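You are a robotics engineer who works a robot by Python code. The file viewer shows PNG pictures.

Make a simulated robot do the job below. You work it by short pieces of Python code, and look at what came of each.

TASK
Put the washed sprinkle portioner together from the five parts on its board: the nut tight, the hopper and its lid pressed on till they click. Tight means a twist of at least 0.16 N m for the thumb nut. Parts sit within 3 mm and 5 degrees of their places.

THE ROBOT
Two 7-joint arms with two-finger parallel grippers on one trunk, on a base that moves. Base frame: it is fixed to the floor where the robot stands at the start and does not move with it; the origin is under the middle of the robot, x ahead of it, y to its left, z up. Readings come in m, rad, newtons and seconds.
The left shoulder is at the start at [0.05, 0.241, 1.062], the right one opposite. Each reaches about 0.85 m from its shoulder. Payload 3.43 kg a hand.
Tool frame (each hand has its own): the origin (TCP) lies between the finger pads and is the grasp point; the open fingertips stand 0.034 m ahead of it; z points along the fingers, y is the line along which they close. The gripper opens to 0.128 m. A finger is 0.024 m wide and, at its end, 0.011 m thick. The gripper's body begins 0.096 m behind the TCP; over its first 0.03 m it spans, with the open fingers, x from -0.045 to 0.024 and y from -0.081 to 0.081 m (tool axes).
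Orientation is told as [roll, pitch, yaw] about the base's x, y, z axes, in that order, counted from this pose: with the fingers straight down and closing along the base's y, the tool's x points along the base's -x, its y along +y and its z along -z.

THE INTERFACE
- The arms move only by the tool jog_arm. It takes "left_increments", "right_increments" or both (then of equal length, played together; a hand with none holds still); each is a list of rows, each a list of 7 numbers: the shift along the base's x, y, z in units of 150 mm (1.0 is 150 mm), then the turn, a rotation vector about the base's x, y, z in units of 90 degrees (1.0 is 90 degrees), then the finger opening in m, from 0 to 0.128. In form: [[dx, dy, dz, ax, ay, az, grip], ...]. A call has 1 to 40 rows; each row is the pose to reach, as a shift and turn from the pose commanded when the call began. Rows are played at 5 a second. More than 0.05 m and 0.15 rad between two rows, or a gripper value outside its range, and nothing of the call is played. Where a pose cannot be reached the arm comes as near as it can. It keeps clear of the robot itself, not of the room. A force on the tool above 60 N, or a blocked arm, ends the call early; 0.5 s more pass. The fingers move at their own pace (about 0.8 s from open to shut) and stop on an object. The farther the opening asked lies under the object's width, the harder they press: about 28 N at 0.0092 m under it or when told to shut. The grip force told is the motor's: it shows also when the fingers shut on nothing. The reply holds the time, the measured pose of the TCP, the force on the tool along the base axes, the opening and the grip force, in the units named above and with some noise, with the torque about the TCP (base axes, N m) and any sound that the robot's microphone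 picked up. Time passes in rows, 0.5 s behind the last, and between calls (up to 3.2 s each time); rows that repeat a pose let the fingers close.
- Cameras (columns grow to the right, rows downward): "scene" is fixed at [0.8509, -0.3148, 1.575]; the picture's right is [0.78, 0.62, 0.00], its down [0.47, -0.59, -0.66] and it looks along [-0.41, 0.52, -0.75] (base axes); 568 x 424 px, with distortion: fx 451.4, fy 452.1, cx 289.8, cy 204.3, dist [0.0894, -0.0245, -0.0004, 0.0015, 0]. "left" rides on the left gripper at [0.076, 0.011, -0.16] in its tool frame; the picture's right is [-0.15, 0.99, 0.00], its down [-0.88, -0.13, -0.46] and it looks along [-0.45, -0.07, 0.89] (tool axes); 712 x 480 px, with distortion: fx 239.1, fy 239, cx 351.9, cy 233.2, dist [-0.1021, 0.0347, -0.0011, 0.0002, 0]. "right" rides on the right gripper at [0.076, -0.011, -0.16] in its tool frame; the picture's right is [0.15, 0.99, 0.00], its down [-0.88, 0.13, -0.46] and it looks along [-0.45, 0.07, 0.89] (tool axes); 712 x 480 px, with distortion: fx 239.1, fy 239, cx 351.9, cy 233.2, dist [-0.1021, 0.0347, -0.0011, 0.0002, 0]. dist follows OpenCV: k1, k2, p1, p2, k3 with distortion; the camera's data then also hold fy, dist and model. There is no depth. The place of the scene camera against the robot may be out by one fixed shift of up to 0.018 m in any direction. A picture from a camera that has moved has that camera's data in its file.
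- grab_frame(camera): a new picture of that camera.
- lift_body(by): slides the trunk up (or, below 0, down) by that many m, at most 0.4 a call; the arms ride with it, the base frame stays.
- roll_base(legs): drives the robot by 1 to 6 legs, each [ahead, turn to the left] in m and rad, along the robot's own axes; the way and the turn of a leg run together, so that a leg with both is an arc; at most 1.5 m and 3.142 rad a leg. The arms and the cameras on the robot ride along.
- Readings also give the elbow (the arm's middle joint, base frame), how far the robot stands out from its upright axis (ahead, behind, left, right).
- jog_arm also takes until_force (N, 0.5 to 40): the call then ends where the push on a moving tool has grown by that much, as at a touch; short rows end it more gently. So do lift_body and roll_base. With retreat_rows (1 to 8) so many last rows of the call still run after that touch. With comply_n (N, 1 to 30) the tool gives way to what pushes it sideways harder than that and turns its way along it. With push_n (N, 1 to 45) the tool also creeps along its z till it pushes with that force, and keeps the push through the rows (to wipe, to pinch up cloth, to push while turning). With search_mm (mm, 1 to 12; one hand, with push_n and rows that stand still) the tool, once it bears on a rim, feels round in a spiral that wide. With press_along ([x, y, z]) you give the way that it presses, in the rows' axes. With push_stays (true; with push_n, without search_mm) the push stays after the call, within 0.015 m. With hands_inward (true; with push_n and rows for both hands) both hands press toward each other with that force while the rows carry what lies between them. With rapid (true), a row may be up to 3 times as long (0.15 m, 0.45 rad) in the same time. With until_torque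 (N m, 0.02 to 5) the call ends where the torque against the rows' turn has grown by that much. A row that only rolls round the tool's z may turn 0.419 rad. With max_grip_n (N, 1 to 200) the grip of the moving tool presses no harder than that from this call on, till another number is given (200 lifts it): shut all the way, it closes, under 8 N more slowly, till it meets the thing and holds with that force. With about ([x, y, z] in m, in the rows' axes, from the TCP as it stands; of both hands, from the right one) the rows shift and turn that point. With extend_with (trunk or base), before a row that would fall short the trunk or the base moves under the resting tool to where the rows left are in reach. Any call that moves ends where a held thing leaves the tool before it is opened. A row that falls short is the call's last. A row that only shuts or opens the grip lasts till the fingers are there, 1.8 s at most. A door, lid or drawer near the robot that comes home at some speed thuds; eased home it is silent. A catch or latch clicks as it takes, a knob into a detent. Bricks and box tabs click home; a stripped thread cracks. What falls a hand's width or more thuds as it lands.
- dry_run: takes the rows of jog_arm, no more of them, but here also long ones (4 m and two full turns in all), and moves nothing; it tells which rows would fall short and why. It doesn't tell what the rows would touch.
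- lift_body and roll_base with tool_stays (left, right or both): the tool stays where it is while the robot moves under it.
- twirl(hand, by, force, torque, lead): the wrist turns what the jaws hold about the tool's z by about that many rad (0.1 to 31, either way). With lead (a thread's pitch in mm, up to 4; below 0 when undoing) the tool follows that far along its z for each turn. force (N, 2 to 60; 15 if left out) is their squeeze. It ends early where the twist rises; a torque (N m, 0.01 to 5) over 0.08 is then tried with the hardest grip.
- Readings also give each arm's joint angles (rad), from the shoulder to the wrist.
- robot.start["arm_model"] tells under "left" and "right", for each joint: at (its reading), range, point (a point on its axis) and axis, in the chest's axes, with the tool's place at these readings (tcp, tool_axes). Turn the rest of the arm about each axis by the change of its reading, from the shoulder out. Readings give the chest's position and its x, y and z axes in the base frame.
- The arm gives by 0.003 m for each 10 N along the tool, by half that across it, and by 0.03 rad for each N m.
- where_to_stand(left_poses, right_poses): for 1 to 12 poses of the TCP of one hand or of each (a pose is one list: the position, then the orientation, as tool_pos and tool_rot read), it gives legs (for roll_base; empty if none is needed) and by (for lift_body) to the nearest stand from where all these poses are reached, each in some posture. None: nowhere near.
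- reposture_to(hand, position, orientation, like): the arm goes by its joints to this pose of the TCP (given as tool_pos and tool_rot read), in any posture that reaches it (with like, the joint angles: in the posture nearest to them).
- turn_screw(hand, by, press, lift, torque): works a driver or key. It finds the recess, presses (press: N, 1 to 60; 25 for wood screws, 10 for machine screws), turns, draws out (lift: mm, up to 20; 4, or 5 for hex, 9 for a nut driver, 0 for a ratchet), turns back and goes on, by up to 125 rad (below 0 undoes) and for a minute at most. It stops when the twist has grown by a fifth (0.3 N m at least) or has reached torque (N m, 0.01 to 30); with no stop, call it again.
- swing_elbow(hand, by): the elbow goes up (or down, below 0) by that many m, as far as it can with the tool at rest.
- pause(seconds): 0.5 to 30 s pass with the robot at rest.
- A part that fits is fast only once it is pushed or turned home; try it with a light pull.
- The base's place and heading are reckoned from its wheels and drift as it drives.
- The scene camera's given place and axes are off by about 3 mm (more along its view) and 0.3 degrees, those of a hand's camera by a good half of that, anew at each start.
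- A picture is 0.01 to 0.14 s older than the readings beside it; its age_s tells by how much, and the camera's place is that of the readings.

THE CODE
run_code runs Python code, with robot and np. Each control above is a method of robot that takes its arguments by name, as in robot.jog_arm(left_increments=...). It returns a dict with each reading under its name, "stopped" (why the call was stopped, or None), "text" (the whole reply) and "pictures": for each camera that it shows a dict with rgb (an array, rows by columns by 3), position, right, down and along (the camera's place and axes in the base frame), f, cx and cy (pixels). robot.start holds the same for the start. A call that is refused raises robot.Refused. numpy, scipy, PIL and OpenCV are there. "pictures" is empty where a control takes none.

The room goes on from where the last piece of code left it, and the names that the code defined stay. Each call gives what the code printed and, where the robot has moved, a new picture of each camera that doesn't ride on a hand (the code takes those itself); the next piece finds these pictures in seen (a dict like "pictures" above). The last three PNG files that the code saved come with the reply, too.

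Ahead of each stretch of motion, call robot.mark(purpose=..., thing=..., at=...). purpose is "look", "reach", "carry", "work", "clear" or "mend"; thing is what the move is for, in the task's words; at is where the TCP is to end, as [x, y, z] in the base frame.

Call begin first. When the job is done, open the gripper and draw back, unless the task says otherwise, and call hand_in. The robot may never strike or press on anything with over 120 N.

Request:
begin()

```text
The code runs in /workdir/runs/start0.
t: 0.0
left_tool_pos: [0.3716, 0.3293, 1.1516]
left_tool_rot: [-0.001, 0.001, -0.001]
left_contact_force: [-0.4, -0.5, 0.2]
left_torque: [0.03, 0.01, -0.01]
left_grip_width: 0.1282
left_gripper_force: 0.1
left_joint angles: [-0.182, 2.407, 0.632, 1.538, 2.416, -1.841, 0.445]
left_elbow: [0.1089, 0.4378, 1.2958]
right_tool_pos: [0.3044, 0.0035, 1.2048]
right_tool_rot: [0.002, -0.001, 0.0]
right_contact_force: [-0.9, -0.2, 0.3]
right_torque: [0.0, 0.03, 0.02]
right_grip_width: 0.1279
right_gripper_force: 0.0
right_joint angles: [2.428, 0.113, -1.388, 1.257, -0.766, 2.011, -1.724]
right_elbow: [0.2509, -0.2579, 1.3008]
trunk travel left (down, up): [-0.233, 0.168]
robot x, y, heading: [-0.0015, -0.0007, 0.002]
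stands out: [0.417, 0.28, 0.514, 0.322]
chest position: [0.0002, -0.0003, 1.0623]
chest axes: [[1.0, 0.0, 0.0], [0.0, 1.0, 0.0], [0.0, 0.0, 1.0]]
at 0 s; pictures: scene
```

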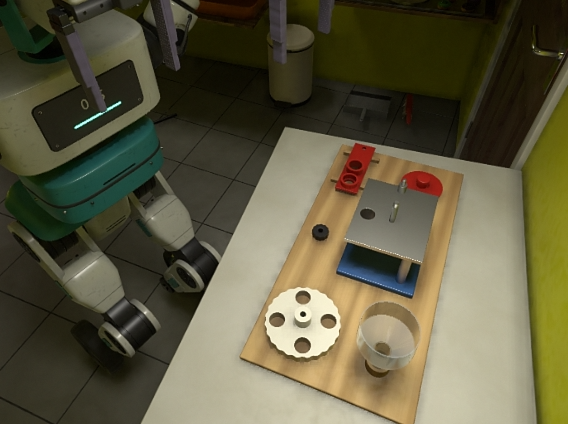

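```python
from PIL import Image
import cv2, json
print(robot.start.keys())
print(robot.start['arm_model'])
p=robot.start['pictures']['scene']
print({k:v for k,v in p.items() if k!='rgb'})
im=Image.fromarray(p['rgb']).crop((230,120,490,424)).resize((1040,1216),Image.BICUBIC); im.save('a.png')
for c in ['left','right']:
    r=robot.grab_frame(camera=c)
    q=r['pictures'][c]
    print({k:v for k,v in q.items() if k!='rgb'})
    Image.fromarray(q['rgb']).resize((1424,960),Image.BICUBIC).save(c+'.png')
```

```text
dict_keys(['stopped', 'text', 't', 'left_tool_pos', 'left_tool_rot', 'left_contact_force', 'left_torque', 'left_grip_width', 'left_gripper_force', 'left_joint angles', 'left_elbow', 'right_tool_pos', 'right_tool_rot', 'right_contact_force', 'right_torque', 'right_grip_width', 'right_gripper_force', 'right_joint angles', 'right_elbow', 'trunk travel left (down, up)', 'robot x, y, heading', 'stands out', 'chest position', 'chest axes', 'pictures', 'arm_model'])
{'left': {'at': [-0.18117, 2.40594, 0.63111, 1.53833, 2.41623, -1.8415, 0.44593], 'range': [[-1.15192, 2.96706], [-0.40143, 2.56563], [-2.56563, 2.56563], [0.03491, 2.51327], [-2.86234, 2.86234], [-2.00713, 2.00713], [-3.00197, 3.00197]], 'point': [[0.05, 0.1767, 0.0], [0.05, 0.2411, 0.0], [0.0624, 0.3036, 0.0678], [0.1087, 0.4404, 0.231], [0.1943, 0.4142, 0.2711], [0.3716, 0.3295, 0.3256], [0.3716, 0.3295, 0.2706]], 'axis': [[0.0, -1.0, 0.0], [0.9836, 0.0, -0.1801], [-0.1336, -0.671, -0.7293], [0.4828, 0.5986, -0.6392], [-0.8694, 0.4155, -0.2675], [-0.4312, -0.9023, 0.0], [-0.0001, 0.0001, 1.0]], 'slides': [False, False, False, False, False, False, False], 'tcp': [0.3717, 0.3295, 0.0896], 'tool_axes': [[-1.0, -0.0001, -0.0001], [-0.0001, 1.0, -0.0001], [0.0001, -0.0001, -1.0]]}, 'right': {'at': [2.42828, 0.11397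, -1.38736, 1.25681, -0.76672, 2.00992, -1.72491], 'range': [[-1.15192, 2.96706], [-0.40143, 2.56563], [-2.56563, 2.56563], [0.03491, 2.51327], [-2.86234, 2.86234], [-2.00713, 2.00713], [-3.00197, 3.00197]], 'point': [[0.05, -0.1768, 0.0], [0.05, -0.2412, 0.0], [0.1105, -0.2517, 0.0699], [0.2502, -0.2569, 0.237], [0.2764, -0.1792, 0.2909], [0.3048, 0.0031, 0.3778], [0.3048, 0.0032, 0.3228]], 'axis': [[0.0, -1.0, 0.0], [0.7562, 0.0, -0.6544], [0.6501, -0.1137, 0.7513], [-0.7571, -0.1812, 0.6277], [0.1392, 0.894, 0.426], [-0.9881, 0.1538, 0.0001], [0.0001, 0.0009, -1.0]], 'slides': [False, False, False, False, False, False, False], 'tcp': [0.3048, 0.0034, 0.1418], 'tool_axes': [[-1.0, 0.0003, -0.0001], [0.0003, 1.0, 0.0009], [0.0001, 0.0009, -1.0]]}}
{'position': array([ 0.8509, -0.3148,  1.575 ]), 'right': array([0.7833, 0.6217, 0.    ]), 'down': array([ 0.4656, -0.5867, -0.6626]), 'along': array([-0.4119,  0.519 , -0.749 ]), 'f': 451.4, 'cx': 289.8, 'cy': 204.3, 'fy': 452.1, 'dist': array([ 0.0894, -0.0245, -0.0004,  0.0015,  0.    ]), 'model': 'radial', 'age_s': 0.108}
{'position': array([0.2946, 0.3404, 1.3107]), 'right': array([ 1.453e-01,  9.893e-01, -3.000e-04]), 'down': array([ 0.8807, -0.1292,  0.4556]), 'along': array([ 0.4507, -0.0665, -0.8902]), 'f': 239.1, 'cx': 351.9, 'cy': 233.2, 'fy': 239.0, 'dist': array([-0.1021,  0.0347, -0.0011,  0.0002,  0.    ]), 'model': 'radial', 'age_s': 0.015}
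{'position': array([ 0.2297, -0.008 ,  1.3645]), 'right': array([-1.452e-01,  9.894e-01,  4.000e-04]), 'down': array([0.8808, 0.129 , 0.4554]), 'along': array([ 0.4506,  0.0665, -0.8902]), 'f': 239.1, 'cx': 351.9, 'cy': 233.2, 'fy': 239.0, 'dist': array([-0.1021,  0.0347, -0.0011,  0.0002,  0.    ]), 'model': 'radial', 'age_s': 0.04}
at 0 s; pictures: a.png, left.png, right.png
```

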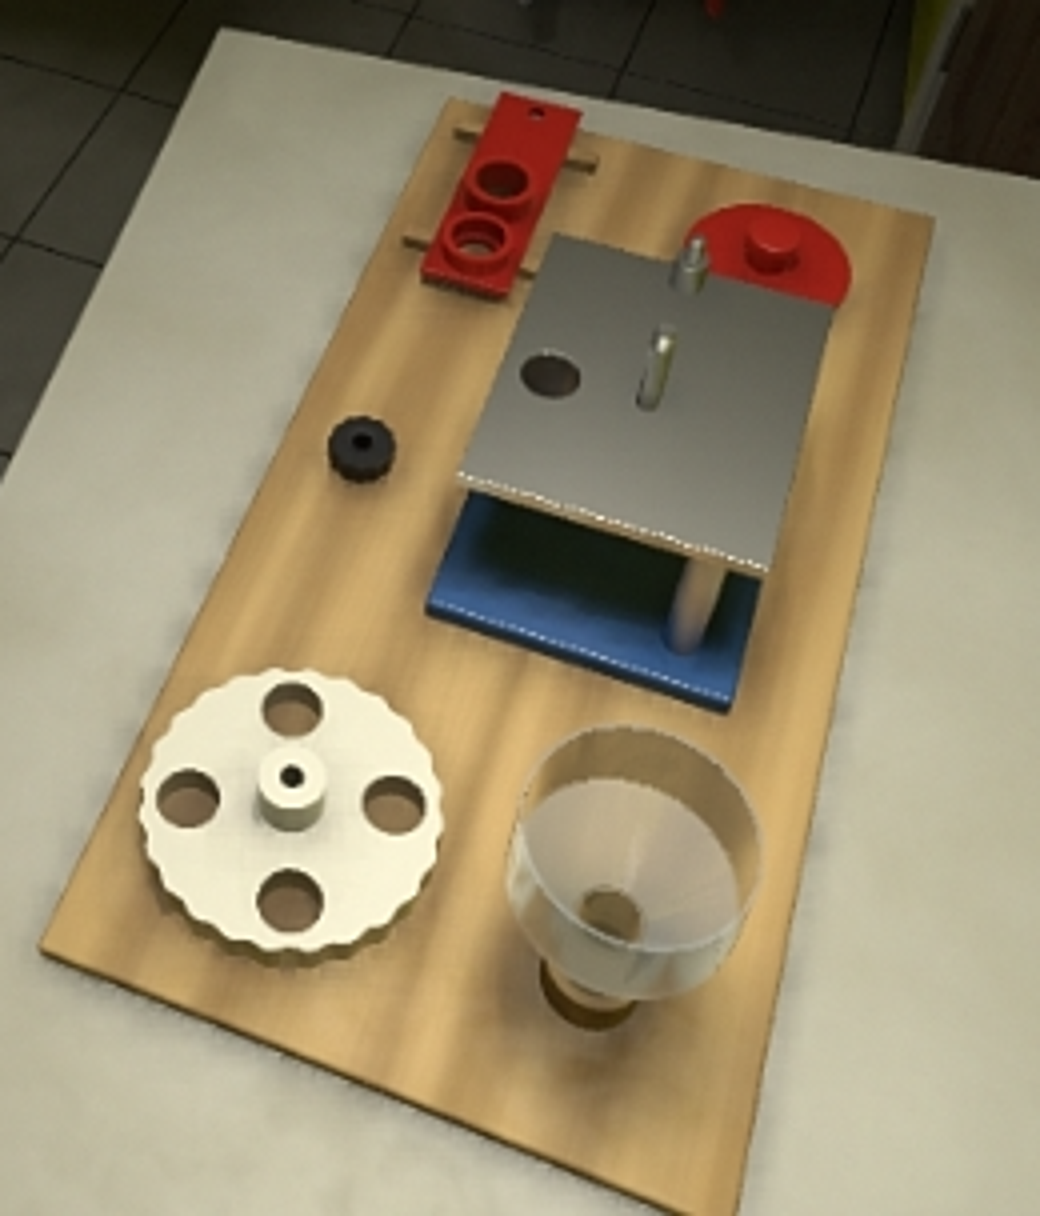

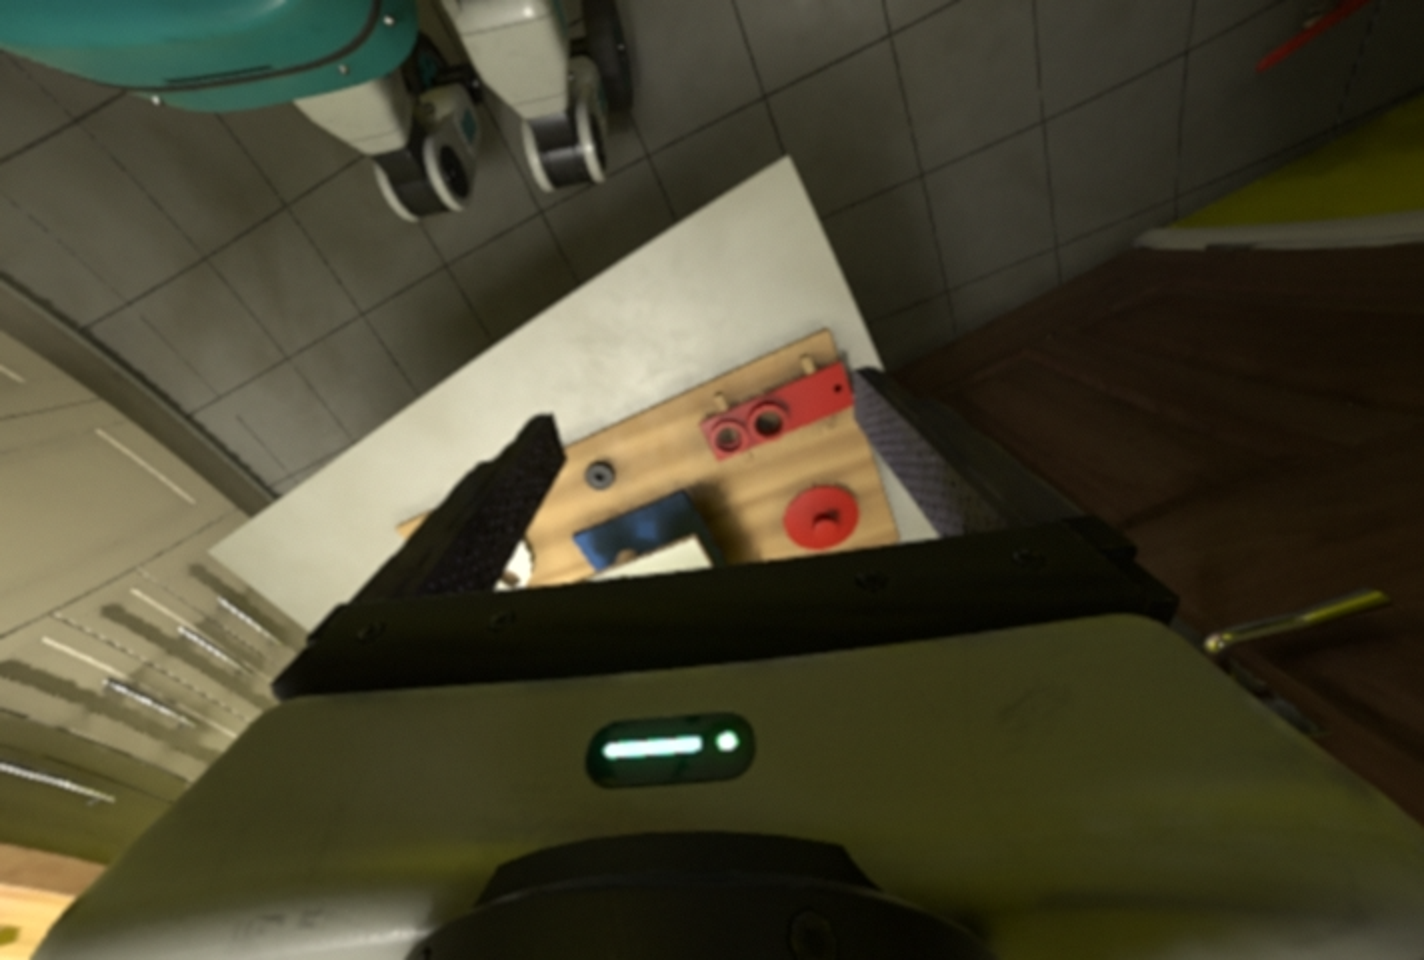

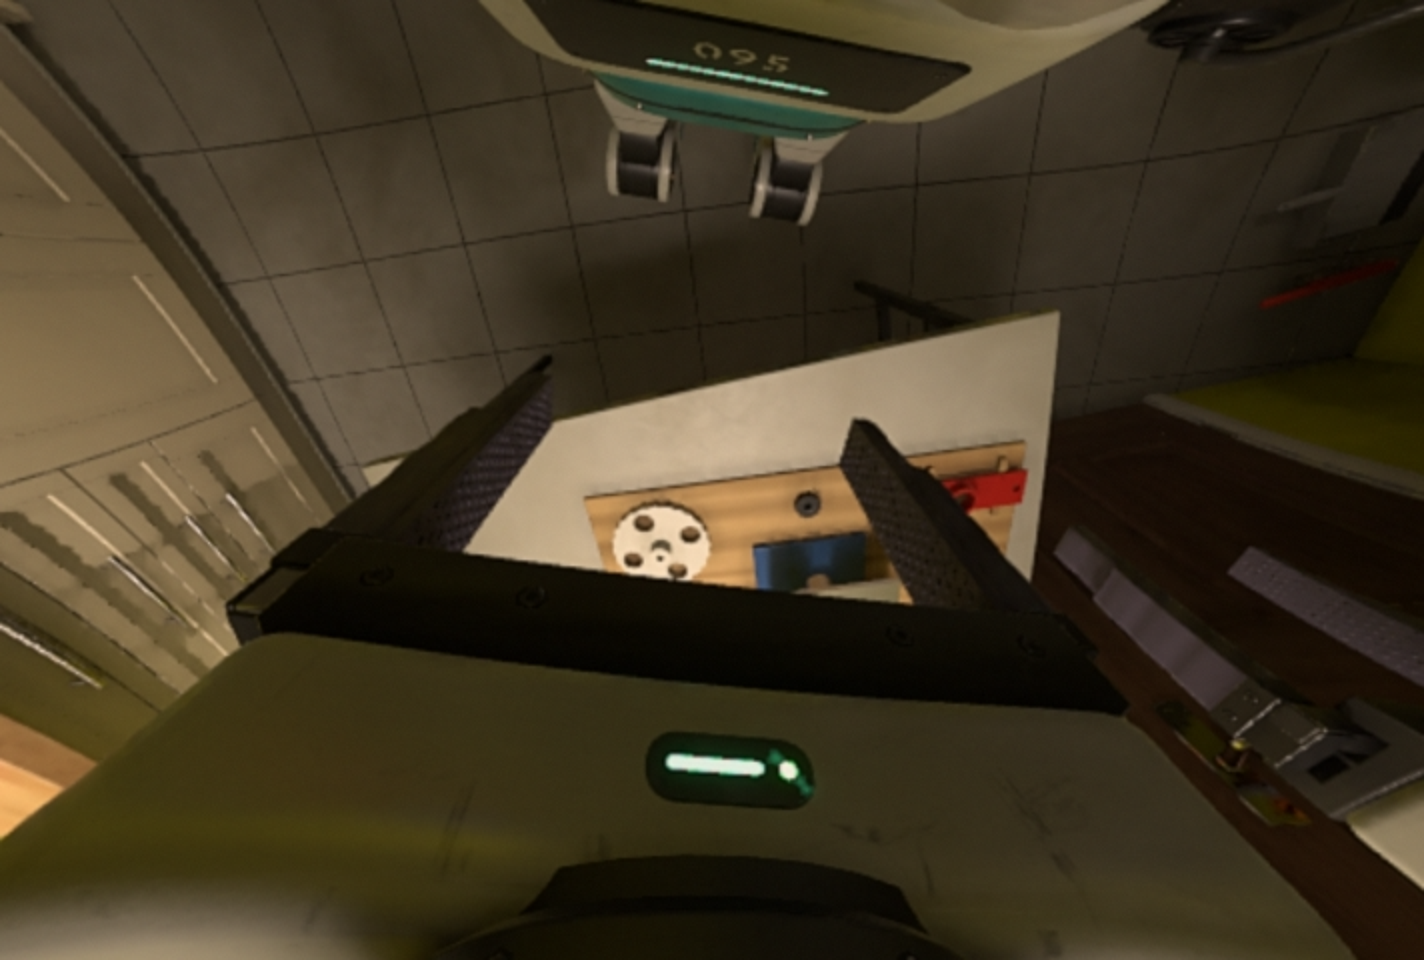

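```python
from scipy.spatial.transform import Rotation as Rot
from scipy.optimize import least_squares
from PIL import ImageDraw
def K(c): return np.array([[c['f'],0,c['cx']],[0,c['fy'],c['cy']],[0,0,1.]])
def RC(c):
    R=np.array([c['right'],c['down'],c['along']],float)
    u,s,vt=np.linalg.svd(R); return u@vt
def ray(c,uv):
    uv=np.array(uv,float).reshape(-1,1,2)
    n=cv2.undistortPointsIter(uv,K(c),np.array(c['dist'],float),None,None,(3,50,1e-10)).reshape(-1,2)
    d=np.c_[n,np.ones(len(n))]@RC(c)
    return d/np.linalg.norm(d,axis=1)[:,None]
def onz(c,uv,z):
    d=ray(c,uv); o=np.array(c['position'])
    return (o+d*((z-o[2])/d[:,2])[:,None]).squeeze()
def proj(c,P):
    P=np.array(P,float).reshape(-1,3)
    X=(P-np.array(c['position']))@RC(c).T
    uv,_=cv2.projectPoints(X,np.zeros(3),np.zeros(3),K(c),np.array(c['dist'],float))
    return uv.reshape(-1,2).squeeze()
def tri(obs):
    A=np.zeros((3,3));b=np.zeros(3)
    for c,uv in obs:
        d=ray(c,uv)[0];M=np.eye(3)-np.outer(d,d);A+=M;b+=M@np.array(c['position'])
    P=np.linalg.solve(A,b)
    return P,[np.round(proj(c,P)-np.array(uv),1) for c,uv in obs]
def avg(cam,n=6):
    ps=[robot.grab_frame(camera=cam)['pictures'][cam] for i in range(n)]
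    c=dict(ps[-1])
    c['rgb']=np.mean([p['rgb'].astype(float) for p in ps],0)
    for k in ['position','right','down','along']: c[k]=np.mean([p[k] for p in ps],0)
    return c
def crop(c,box,s,name,gamma=1.0,pts=None,lines=None,grid=10):
    a=np.clip(np.array(c['rgb'],float),0,255)
    a=(255*(a/255)**gamma).astype(np.uint8)
    x0,y0,x1,y1=box
    im=Image.fromarray(a).crop(box).resize(((x1-x0)*s,(y1-y0)*s),Image.BICUBIC)
    d=ImageDraw.Draw(im)
    T=lambda u,v:((u-x0+.5)*s,(v-y0+.5)*s)
    if grid:
        for u in range((x0//grid+1)*grid,x1,grid):
            X,_=T(u,0); d.line([(X,0),(X,8)],fill=(0,255,255)); d.text((X+2,8),str(u),fill=(0,255,255))
        for v in range((y0//grid+1)*grid,y1,grid):
            _,Y=T(0,v); d.line([(0,Y),(8,Y)],fill=(0,255,255)); d.text((10,Y-5),str(v),fill=(0,255,255))
    if pts is not None:
        for u,v in np.array(pts).reshape(-1,2):
            X,Y=T(u,v); d.ellipse([X-1.5,Y-1.5,X+1.5,Y+1.5],fill=(0,255,0))
    if lines is not None:
        for L in lines:
            d.line([T(u,v) for u,v in L],fill=(0,255,0),width=1)
    im.save(name)
S0=avg('scene',10);L0=avg('left');R0=avg('right')
crop(S0,(320,135,450,265),9,'a.png',0.8)
crop(L0,(270,150,460,300),7,'b.png',0.8)
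crop(R0,(280,200,530,310),6,'c.png',0.8)
print(robot.grab_frame(camera='scene')['text'])
```

```text
taken
at 0 s; pictures: a.png, b.png, c.png
```

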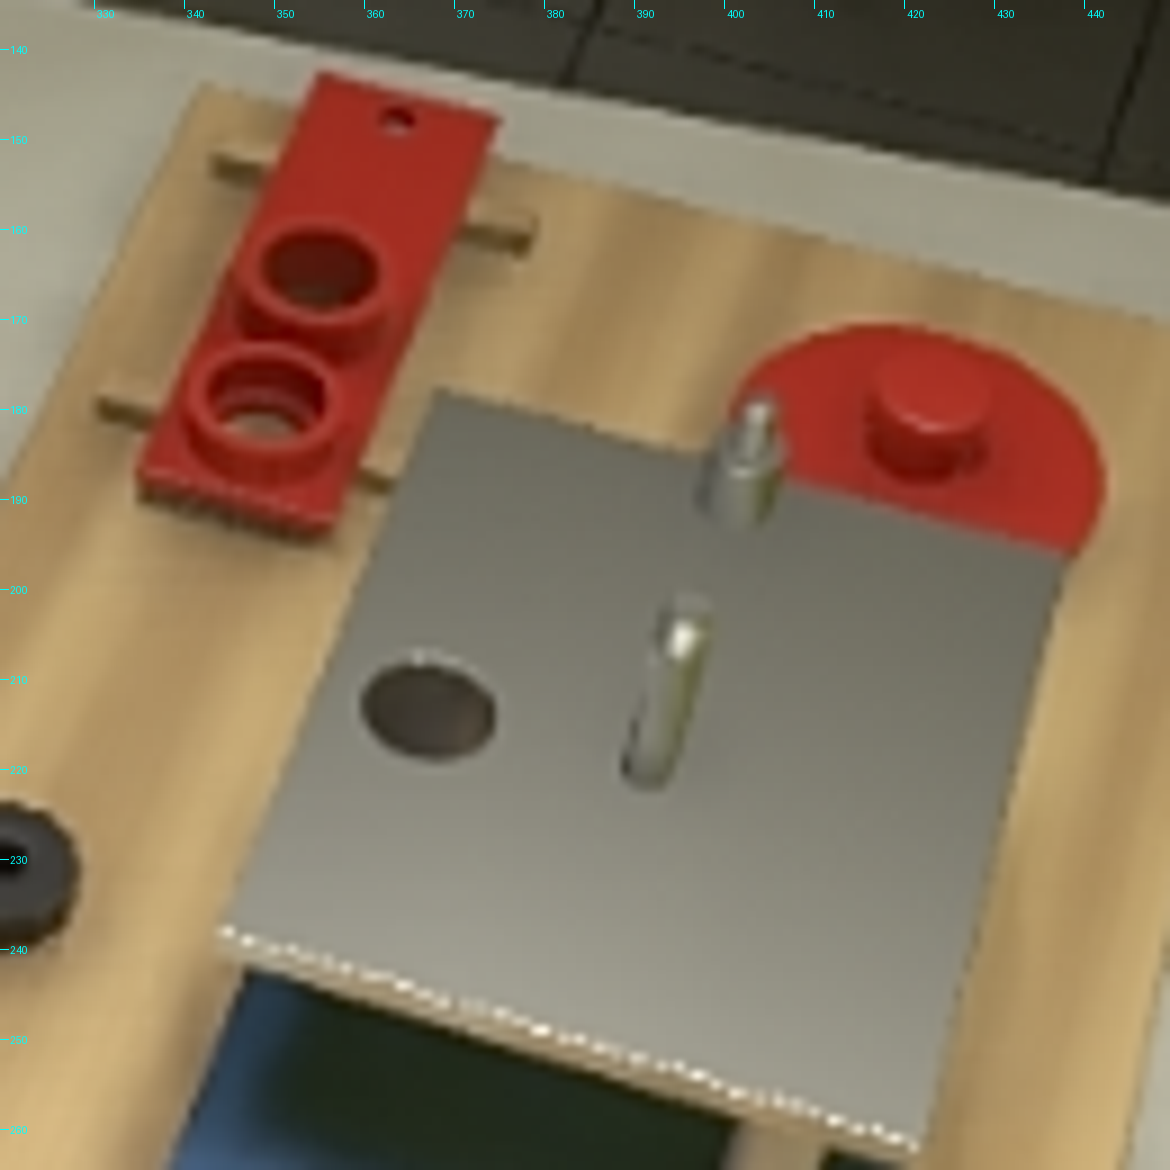

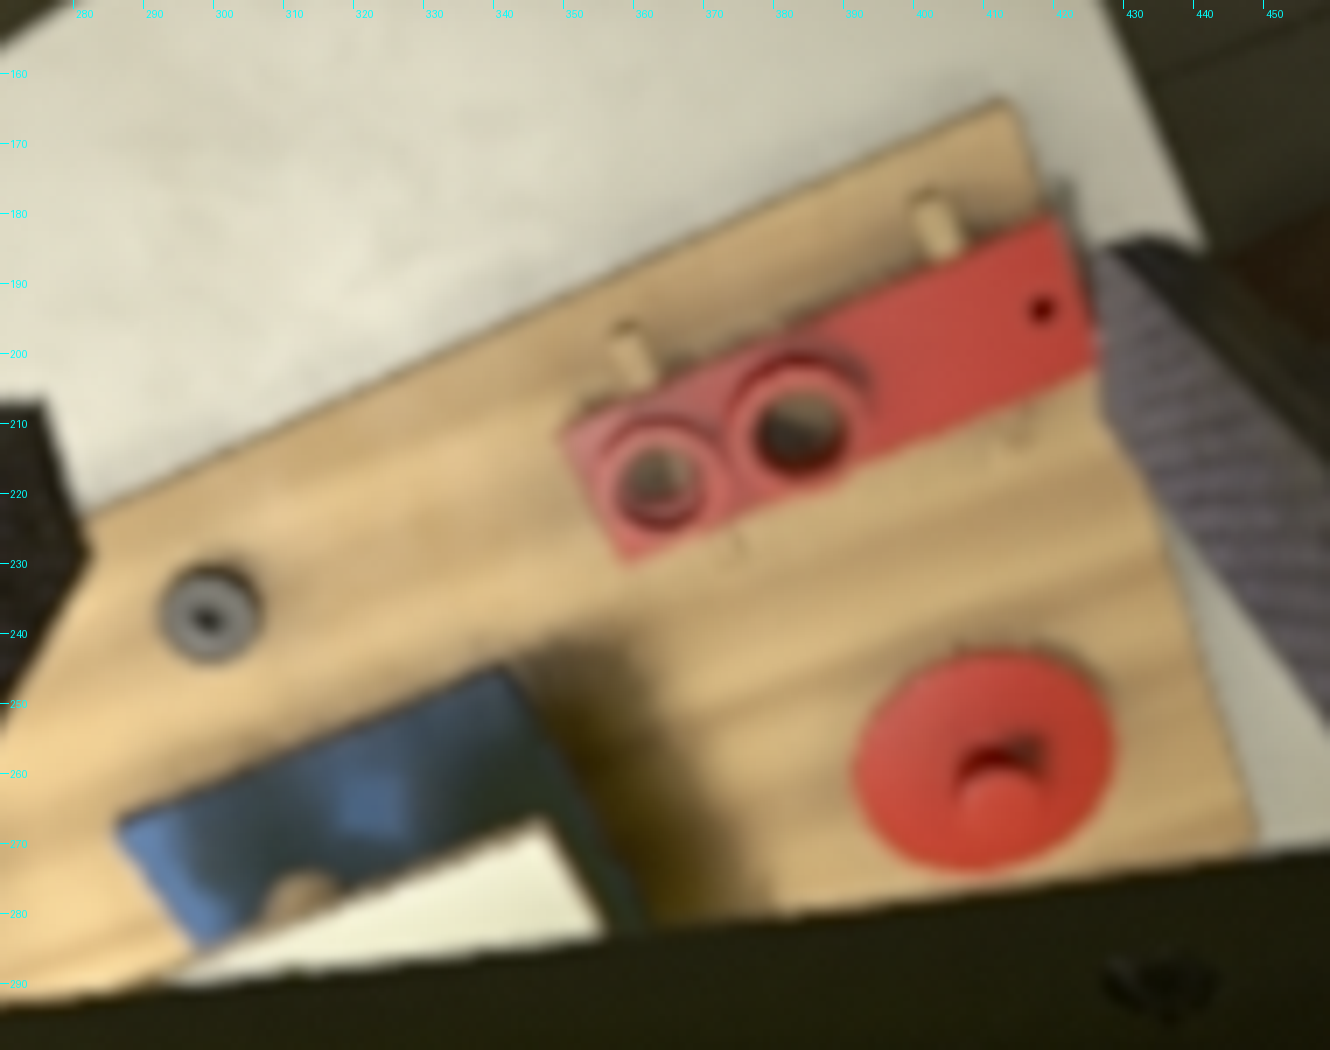

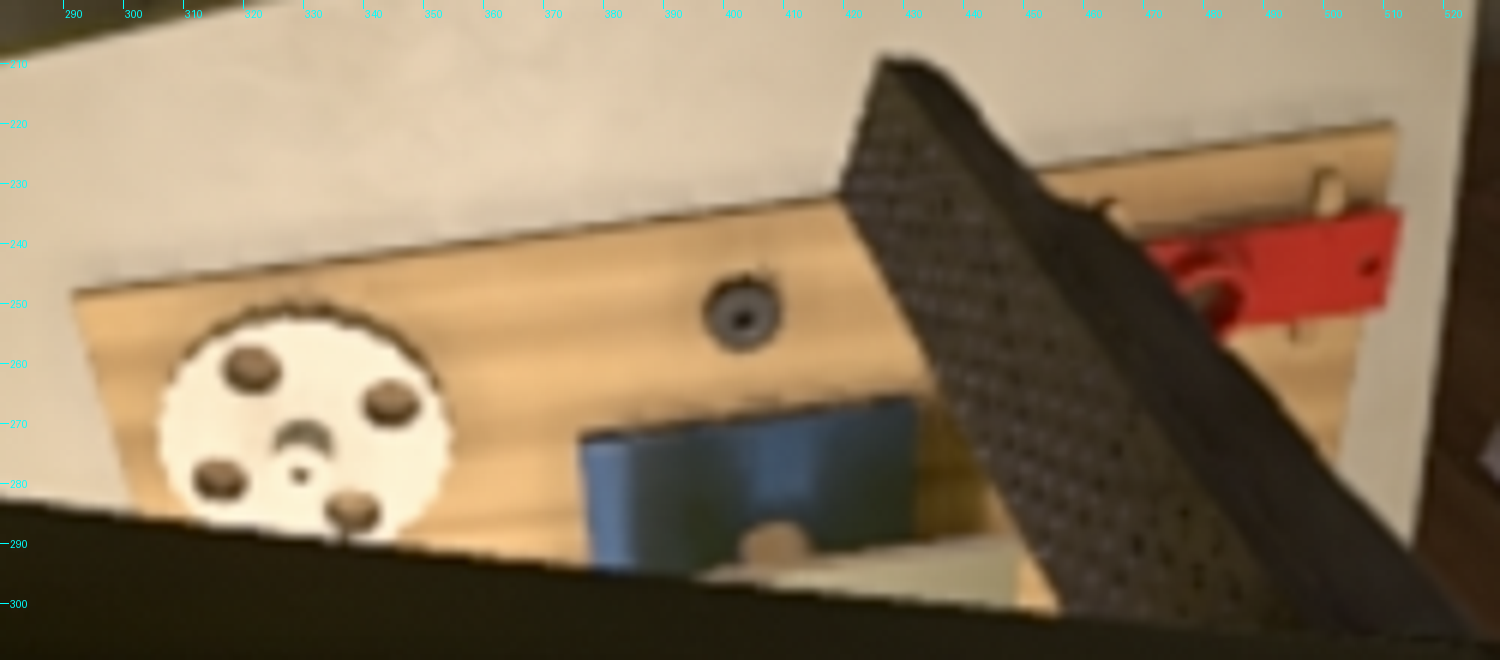

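```python
crop(S0,(235,265,355,375),10,'a.png',0.9)
crop(S0,(330,270,440,424),8,'b.png',0.9)
crop(S0,(300,170,440,305),9,'c.png',0.8)
```

```text
at 0 s; pictures: a.png, b.png, c.png
```

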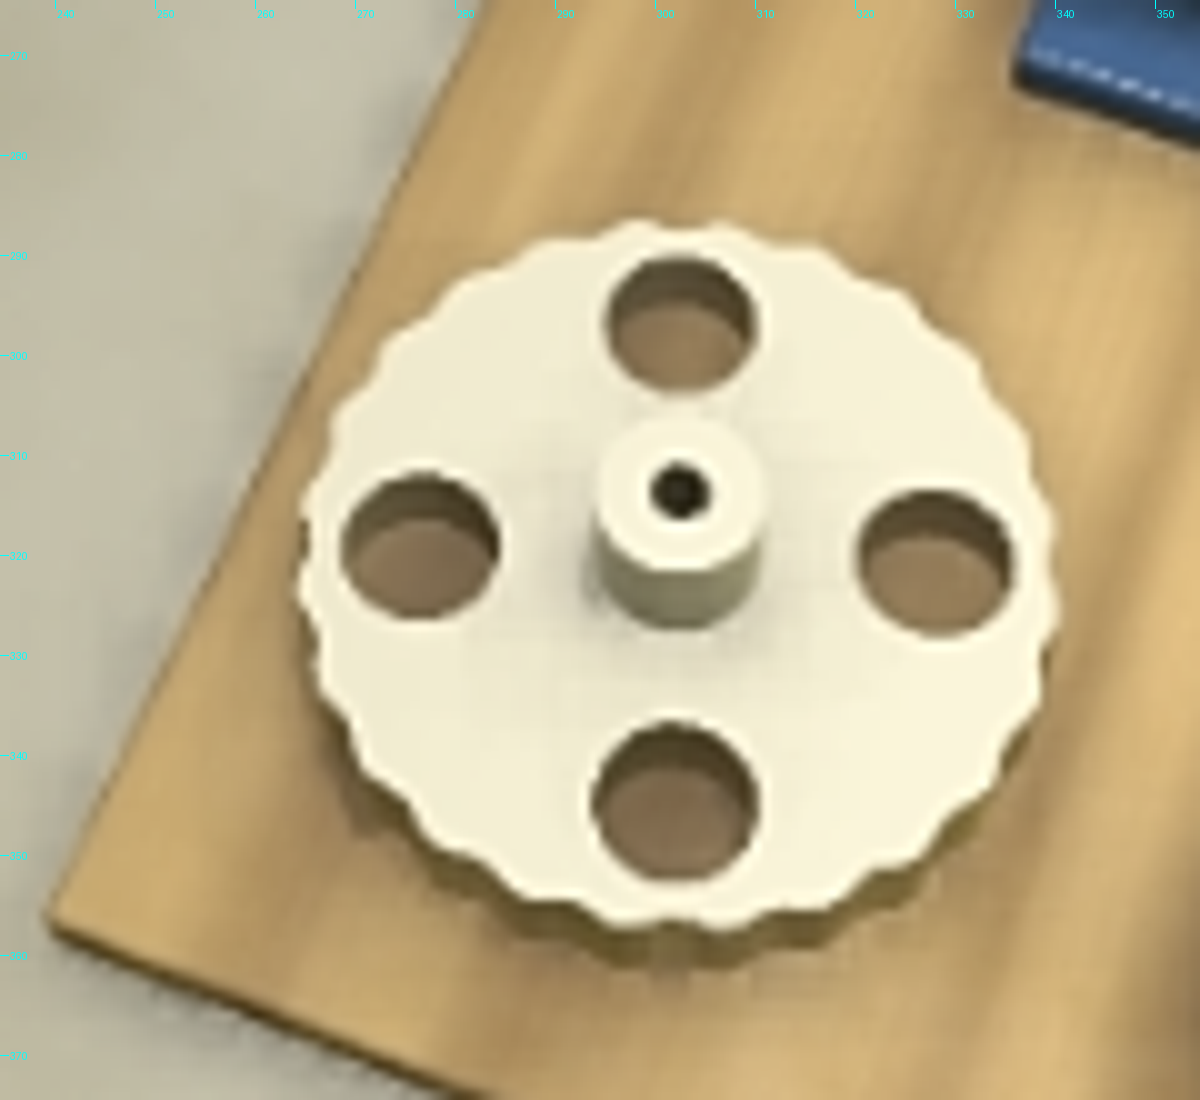

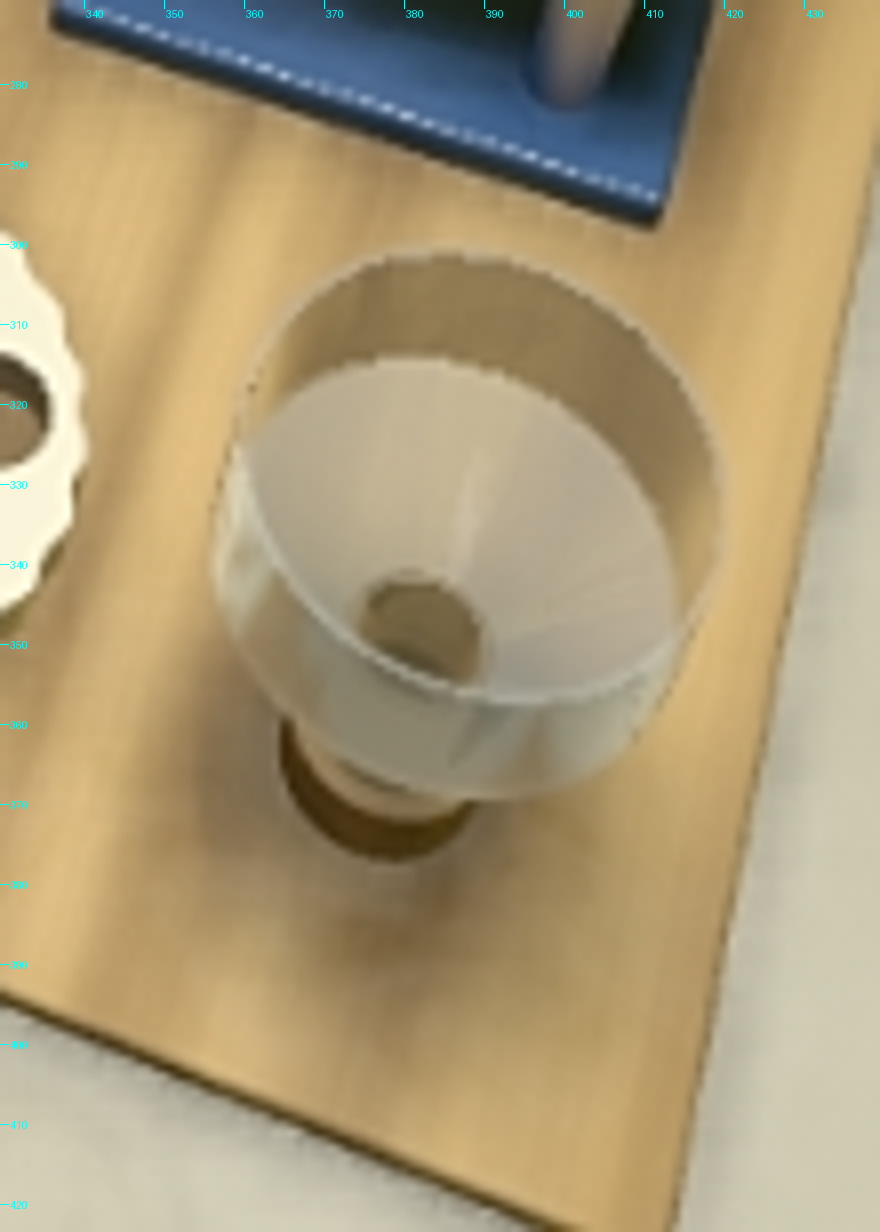

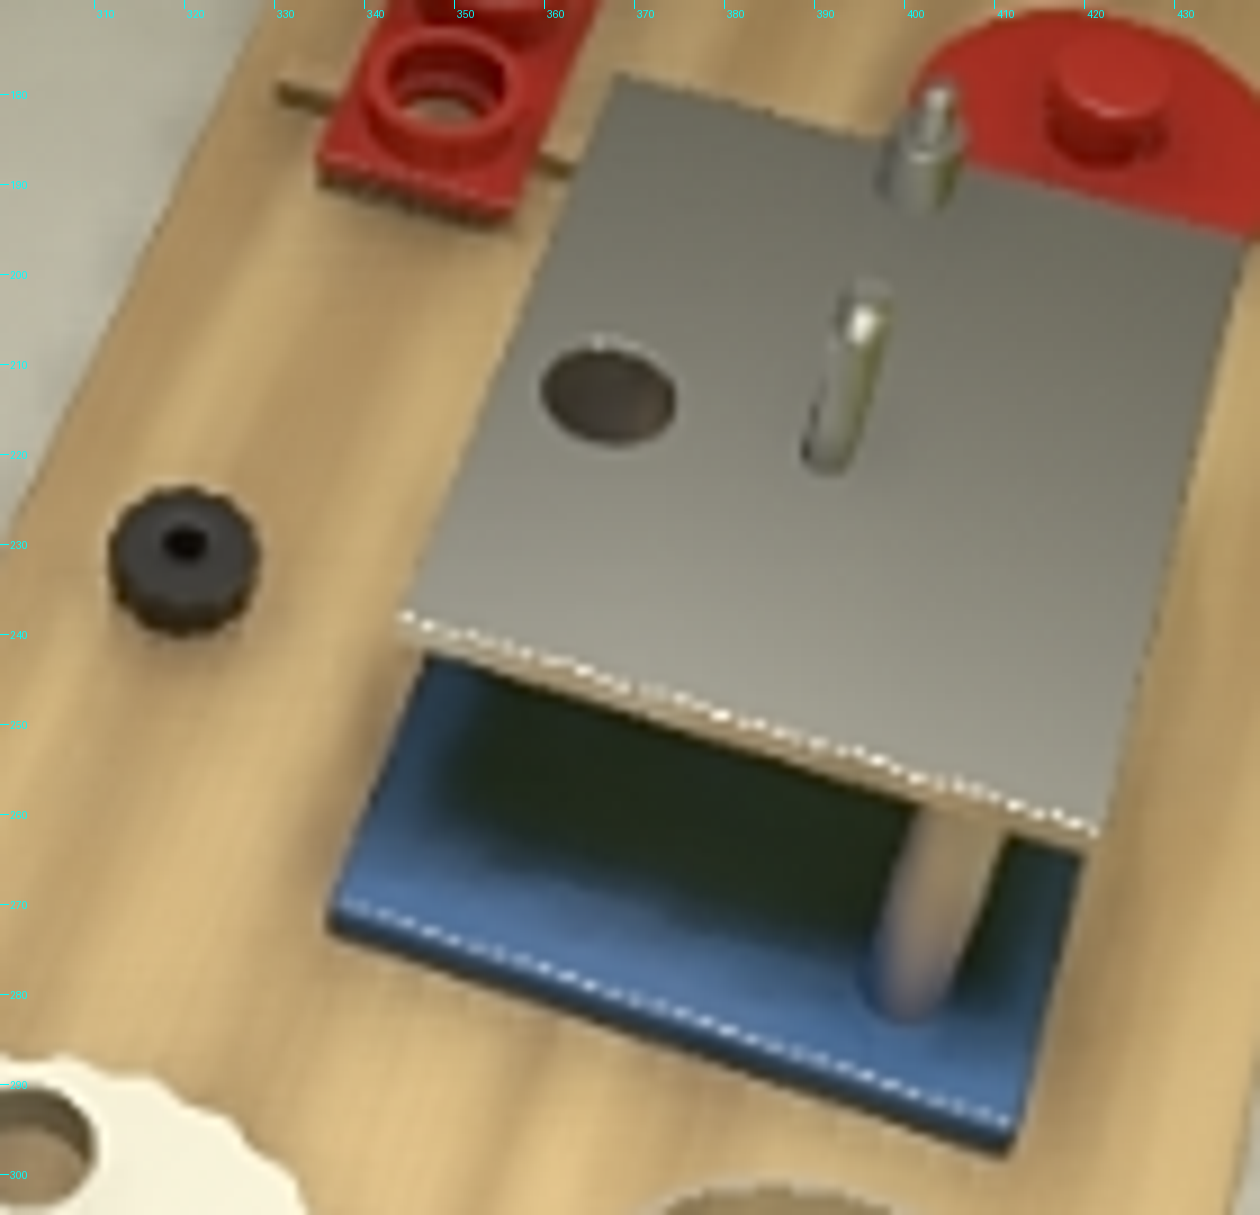

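```python
cams={'S':S0,'L0':L0,'R0':R0}
obs={
'nut':{'S':(320.05,229.85),'L0':(299.07,237.9),'R0':(403.3,252.5)},
'bhole':{'S':(363.6,147.7),'L0':(418.4,193.6),'R0':(507.7,243.8)},
'bc1':{'S':(342.05,143.8),'L0':(413.1,163.4),'R0':(511.8,219.8)},
'bc2':{'S':(239.3,356),'R0':(291.5,248.3)},
'hub':{'S':(302.5,313.6),'R0':(329.5,278.7)},
'p1':{'S':(302.6,296.8),'R0':(344.7,266.7)},
'p2':{'S':(276.6,319),'R0':(321.5,261)},
'p3':{'S':(328.0,320.8),'R0':(338.2,284.7)},
'p4':{'S':(302,344.7),'R0':(316,279.5)},
'deckc':{'S':(368.05,177.6),'L0':(346.8,266.6)},
'knob':{'S':(423,177.3),'L0':(412.5,264.2)},
'br1':{'S':(354.8,142.4),'L0':(419.6,180),'R0':(513,234.3)},
'br3':{'S':(334.8,186.2),'L0':(349.3,210.8)},
'br4':{'S':(356.3,191.8),'L0':(358.8,230.6)},
}
def adj(c,p):
    c=dict(c);c['position']=np.array(c['position'])+p[:3];R=Rot.from_rotvec(p[3:6])
    for k in ['right','down','along']: c[k]=R.apply(c[k])
    return c
def res(p):
    cs={'S':adj(S0,p[:6]),'L0':adj(L0,p[6:12]),'R0':adj(R0,p[12:18])}
    r=[]
    for k,o in obs.items():
        P,_=tri([(cs[n],uv) for n,uv in o.items()])
        for n,uv in o.items(): r+=list((proj(cs[n],P)-uv)/0.4)
    r+=list(p[:3]/0.01)+list(p[3:6]/0.004)+list(p[6:9]/0.0015)+list(p[9:12]/0.003)+list(p[12:15]/0.0015)+list(p[15:18]/0.003)
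    return np.array(r)
s=least_squares(res,np.zeros(18),x_scale=0.003);print(s.x.reshape(3,6).round(4),s.cost)
cs={'S':adj(S0,s.x[:6]),'L0':adj(L0,s.x[6:12]),'R0':adj(R0,s.x[12:18])}
for k,o in obs.items():
    P,e=tri([(cs[n],uv) for n,uv in o.items()]);print(k,P.round(4),e)
SA=cs['S']
```

```text
[[ 0.0029 -0.0082 -0.0026 -0.0003 -0.0021  0.0003]
 [ 0.001  -0.0004  0.0004 -0.0017 -0.0015 -0.0006]
 [-0.0011  0.0006 -0.0003  0.0012  0.0028  0.0023]] 6.8303897934182345
nut [0.538  0.1787 0.8227] [array([-0. ,  0.1]), array([-0.1, -0. ]), array([0.1, 0.1])]
bhole [0.4705 0.4566 0.8227] [array([ 0.3, -0.2]), array([-0.2,  0.1]), array([-0.1, -0.2])]
bc1 [0.4092 0.4528 0.8035] [array([-0.3,  0.2]), array([ 0.2, -0. ]), array([0.1, 0.2])]
bc2 [ 0.5818 -0.121   0.8017] [array([-0.2,  0.1]), array([0.1, 0.1])]
hub [ 0.6335 -0.0076  0.8471] [array([ 0.2, -0.1]), array([-0.1, -0.1])]
p1 [0.6055 0.0299 0.8229] [array([ 0., -0.]), array([-0., -0.])]
p2 [ 0.5961 -0.0349  0.8231] [array([ 0.1, -0. ]), array([-0., -0.])]
p3 [0.6703 0.0198 0.8231] [array([-0.,  0.]), array([0., 0.])]
p4 [ 0.6609 -0.0447  0.8235] [array([-0.,  0.]), array([0., 0.])]
deckc [0.5725 0.2888 0.9129] [array([-0.5,  0.2]), array([0.4, 0.3])]
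knob [0.6383 0.435  0.8401] [array([ 0.1, -0.1]), array([-0.1, -0.1])]
br1 [0.4418 0.4604 0.8212] [array([ 0.1, -0. ]), array([-0.1,  0.1]), array([ 0.1, -0.1])]
br3 [0.489  0.3047 0.8207] [array([ 0.1, -0. ]), array([-0.1, -0.1])]
br4 [0.5385 0.3187 0.8234] [array([ 0.3, -0.1]), array([-0.2, -0.2])]
at 0 s; pictures: none, as the robot has not moved
```

```python
np.set_printoptions(precision=4,suppress=True,linewidth=160)
zd=0.913
for n,uv in dict(d1=(368.05,177.6),d2=(343.6,238),d3=(421.3,261.8),d4=(438,196),outlet=(367.1,213.2),axb=(391.2,219.7),postb=(401.2,190.2)).items(): print(n,onz(SA,uv,zd))
def zat(c,uv,xy):
    d=ray(c,uv)[0];o=np.array(c['position']);t=(np.array(xy[:2])-o[:2])@d[:2]/(d[:2]@d[:2]);return o+t*d
ax=onz(SA,(391.2,219.7),zd);po=onz(SA,(401.2,190.2),zd)
print('axtop',zat(SA,(395.8,202),ax),'post sh',zat(SA,(402.8,183.3),po),'posttop',zat(SA,(404,178.8),po),np.linalg.norm(ax-po))
# bridge rings
for n,a,b in [('ring1',(355,164.6),(384,211.5)),('ring2',(349,178.8),(363.8,219))]:
    print(n,tri([(SA,a),(cs['L0'],b)]))
# diameters
def dia(c,a,b,z): return np.linalg.norm(onz(c,a,z)-onz(c,b,z))
print('hub',dia(SA,(293.7,313.6),(311,313.6),.847),'hole',dia(SA,(299.5,313.6),(305.6,313.6),.847),'wheel',dia(SA,(264,320),(340.5,320),.823))
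print('nut',dia(SA,(311.5,230.5),(328.5,230.5),.823),dia(SA,(317.6,230),(322.6,230),.823))
print('ring1',dia(SA,(346.3,164.6),(363.8,164.6),.84),dia(SA,(348.4,164.6),(361.8,164.6),.84),'ring2',dia(SA,(340.4,178.8),(357.8,178.8),.83),dia(SA,(342,178.8),(356.3,178.8),.83))
print('axle',dia(SA,(388.2,219.7),(394.3,219.7),.913),'post',dia(SA,(397,188),(405.8,188),.92),dia(SA,(402,180),(406,180),.94))
print('lid',dia(cs['L0'],(391,260),(428.8,256),.82),'knob',dia(SA,(416,178),(429.8,178),.84))
def circ(C,r,n=72):
    t=np.linspace(0,2*np.pi,n);return np.array(C)+np.c_[r*np.cos(t),r*np.sin(t),0*t]
def fitc(P):
    P=np.array(P);A=np.c_[2*P[:,:2],np.ones(len(P))];x=np.linalg.lstsq(A,(P[:,:2]**2).sum(1),rcond=None)[0];r=np.sqrt(x[2]+x[:2]@x[:2]);return x[:2],round(r,5),round(np.std(np.linalg.norm(P[:,:2]-x[:2],axis=1)),5)
def un(pts,x0,y0,s): return np.array(pts,float)/s+[x0-.5,y0-.5]
rim=un([(450,248),(330,280),(255,365),(240,450),(275,570),(370,660),(520,702),(640,675),(715,580),(726,490),(690,380),(590,285)],330,270,8)
low=un([(410,355),(300,385),(213,545),(260,685),(370,775),(500,802),(620,755),(678,620),(640,480),(540,385)],330,270,8)
foot=un([(278,750),(295,810),(340,850),(395,862),(450,842),(472,812)],330,270,8)
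print('foot',fitc(onz(SA,foot,.803)))
for z in [.86,.87,.88,.89,.9,.91,.92]: print(z,fitc(onz(SA,rim,z)),fitc(onz(SA,low,z)))
for uv in [(285,127),(523,168),(141,423),(535,423)]: print('table',onz(SA,uv,.795))
```

```text
d1 [0.573  0.2897 0.913 ]
d2 [0.6206 0.13   0.913 ]
d3 [0.7543 0.171  0.913 ]
d4 [0.7067 0.3308 0.913 ]
outlet [0.6224 0.2071 0.913 ]
axb [0.6662 0.2215 0.913 ]
postb [0.6432 0.3003 0.913 ]
axtop [0.666  0.2215 0.9629] post sh [0.6426 0.3001 0.9325] posttop [0.6426 0.3001 0.945 ] 0.08204680553258316
ring1 (array([0.4943, 0.3785, 0.8371]), [array([ 0.3, -0.1]), array([-0.3, -0.2])])
ring2 (array([0.5073, 0.3338, 0.8334]), [array([ 0.2, -0.1]), array([-0.2, -0.1])])
hub 0.030419336888014844 hole 0.010726056364187457 wheel 0.13742567979394876
nut 0.03573632068304791 0.010520723231165216
ring1 0.040724927713953044 0.031183776661145773 ring2 0.03991612174117402 0.03280468514832047
axle 0.011375246826620689 post 0.017208768200969327 0.007697577030243303
lid 0.0933389594152106 knob 0.030695371939679427
foot (array([0.7766, 0.0149]), np.float64(0.02111), np.float64(0.00017))
0.86 (array([0.767 , 0.0579]), np.float64(0.05066), np.float64(0.00056)) (array([0.7724, 0.0334]), np.float64(0.0476), np.float64(0.00046))
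0.87 (array([0.7682, 0.0525]), np.float64(0.04995), np.float64(0.00055)) (array([0.7735, 0.0284]), np.float64(0.04694), np.float64(0.00045))
0.88 (array([0.7694, 0.0472]), np.float64(0.04924), np.float64(0.00054)) (array([0.7747, 0.0234]), np.float64(0.04627), np.float64(0.00044))
0.89 (array([0.7706, 0.0419]), np.float64(0.04853), np.float64(0.00054)) (array([0.7758, 0.0184]), np.float64(0.0456), np.float64(0.00044))
0.9 (array([0.7719, 0.0365]), np.float64(0.04782), np.float64(0.00053)) (array([0.777 , 0.0134]), np.float64(0.04493), np.float64(0.00043))
0.91 (array([0.7731, 0.0312]), np.float64(0.04711), np.float64(0.00052)) (array([0.7781, 0.0084]), np.float64(0.04426), np.float64(0.00043))
0.92 (array([0.7743, 0.0258]), np.float64(0.04639), np.float64(0.00051)) (array([0.7792, 0.0034]), np.float64(0.04359), np.float64(0.00042))
table [0.2457 0.4236 0.795 ]
table [0.7958 0.656  0.795 ]
table [ 0.5303 -0.2927  0.795 ]
table [1.0126 0.0961 0.795 ]
at 0 s; pictures: none, as the robot has not moved
```

```python
crop(S0,(0,0,290,424),3,'a.png',0.6,grid=20)
crop(L0,(0,0,420,200),3,'b.png',0.6,grid=20)
crop(R0,(220,0,580,200),4,'c.png',0.6,grid=20)
yw=0.29
print(robot.where_to_stand(left_poses=[[0.494,0.378,0.85,0,0,yw],[0.666,0.2215,0.98,0,0,yw],[0.638,0.435,0.86,0,0,yw],[0.68,0.177,1.15,0,0,yw],[0.538,0.179,0.84,0,0,yw]],right_poses=[[0.6335,-0.008,0.86,0,0,yw],[0.666,0.2215,1.04,0,0,yw],[0.777,0.015,0.93,0,0,yw],[0.68,0.177,1.12,0,0,yw]])['text'])
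```

```text
legs: [[0.0, 0.321], [0.2372, 0.0], [0.0, -0.059]]
by: 0.1
at 0 s; pictures: scene, a.png, b.png, c.png
```

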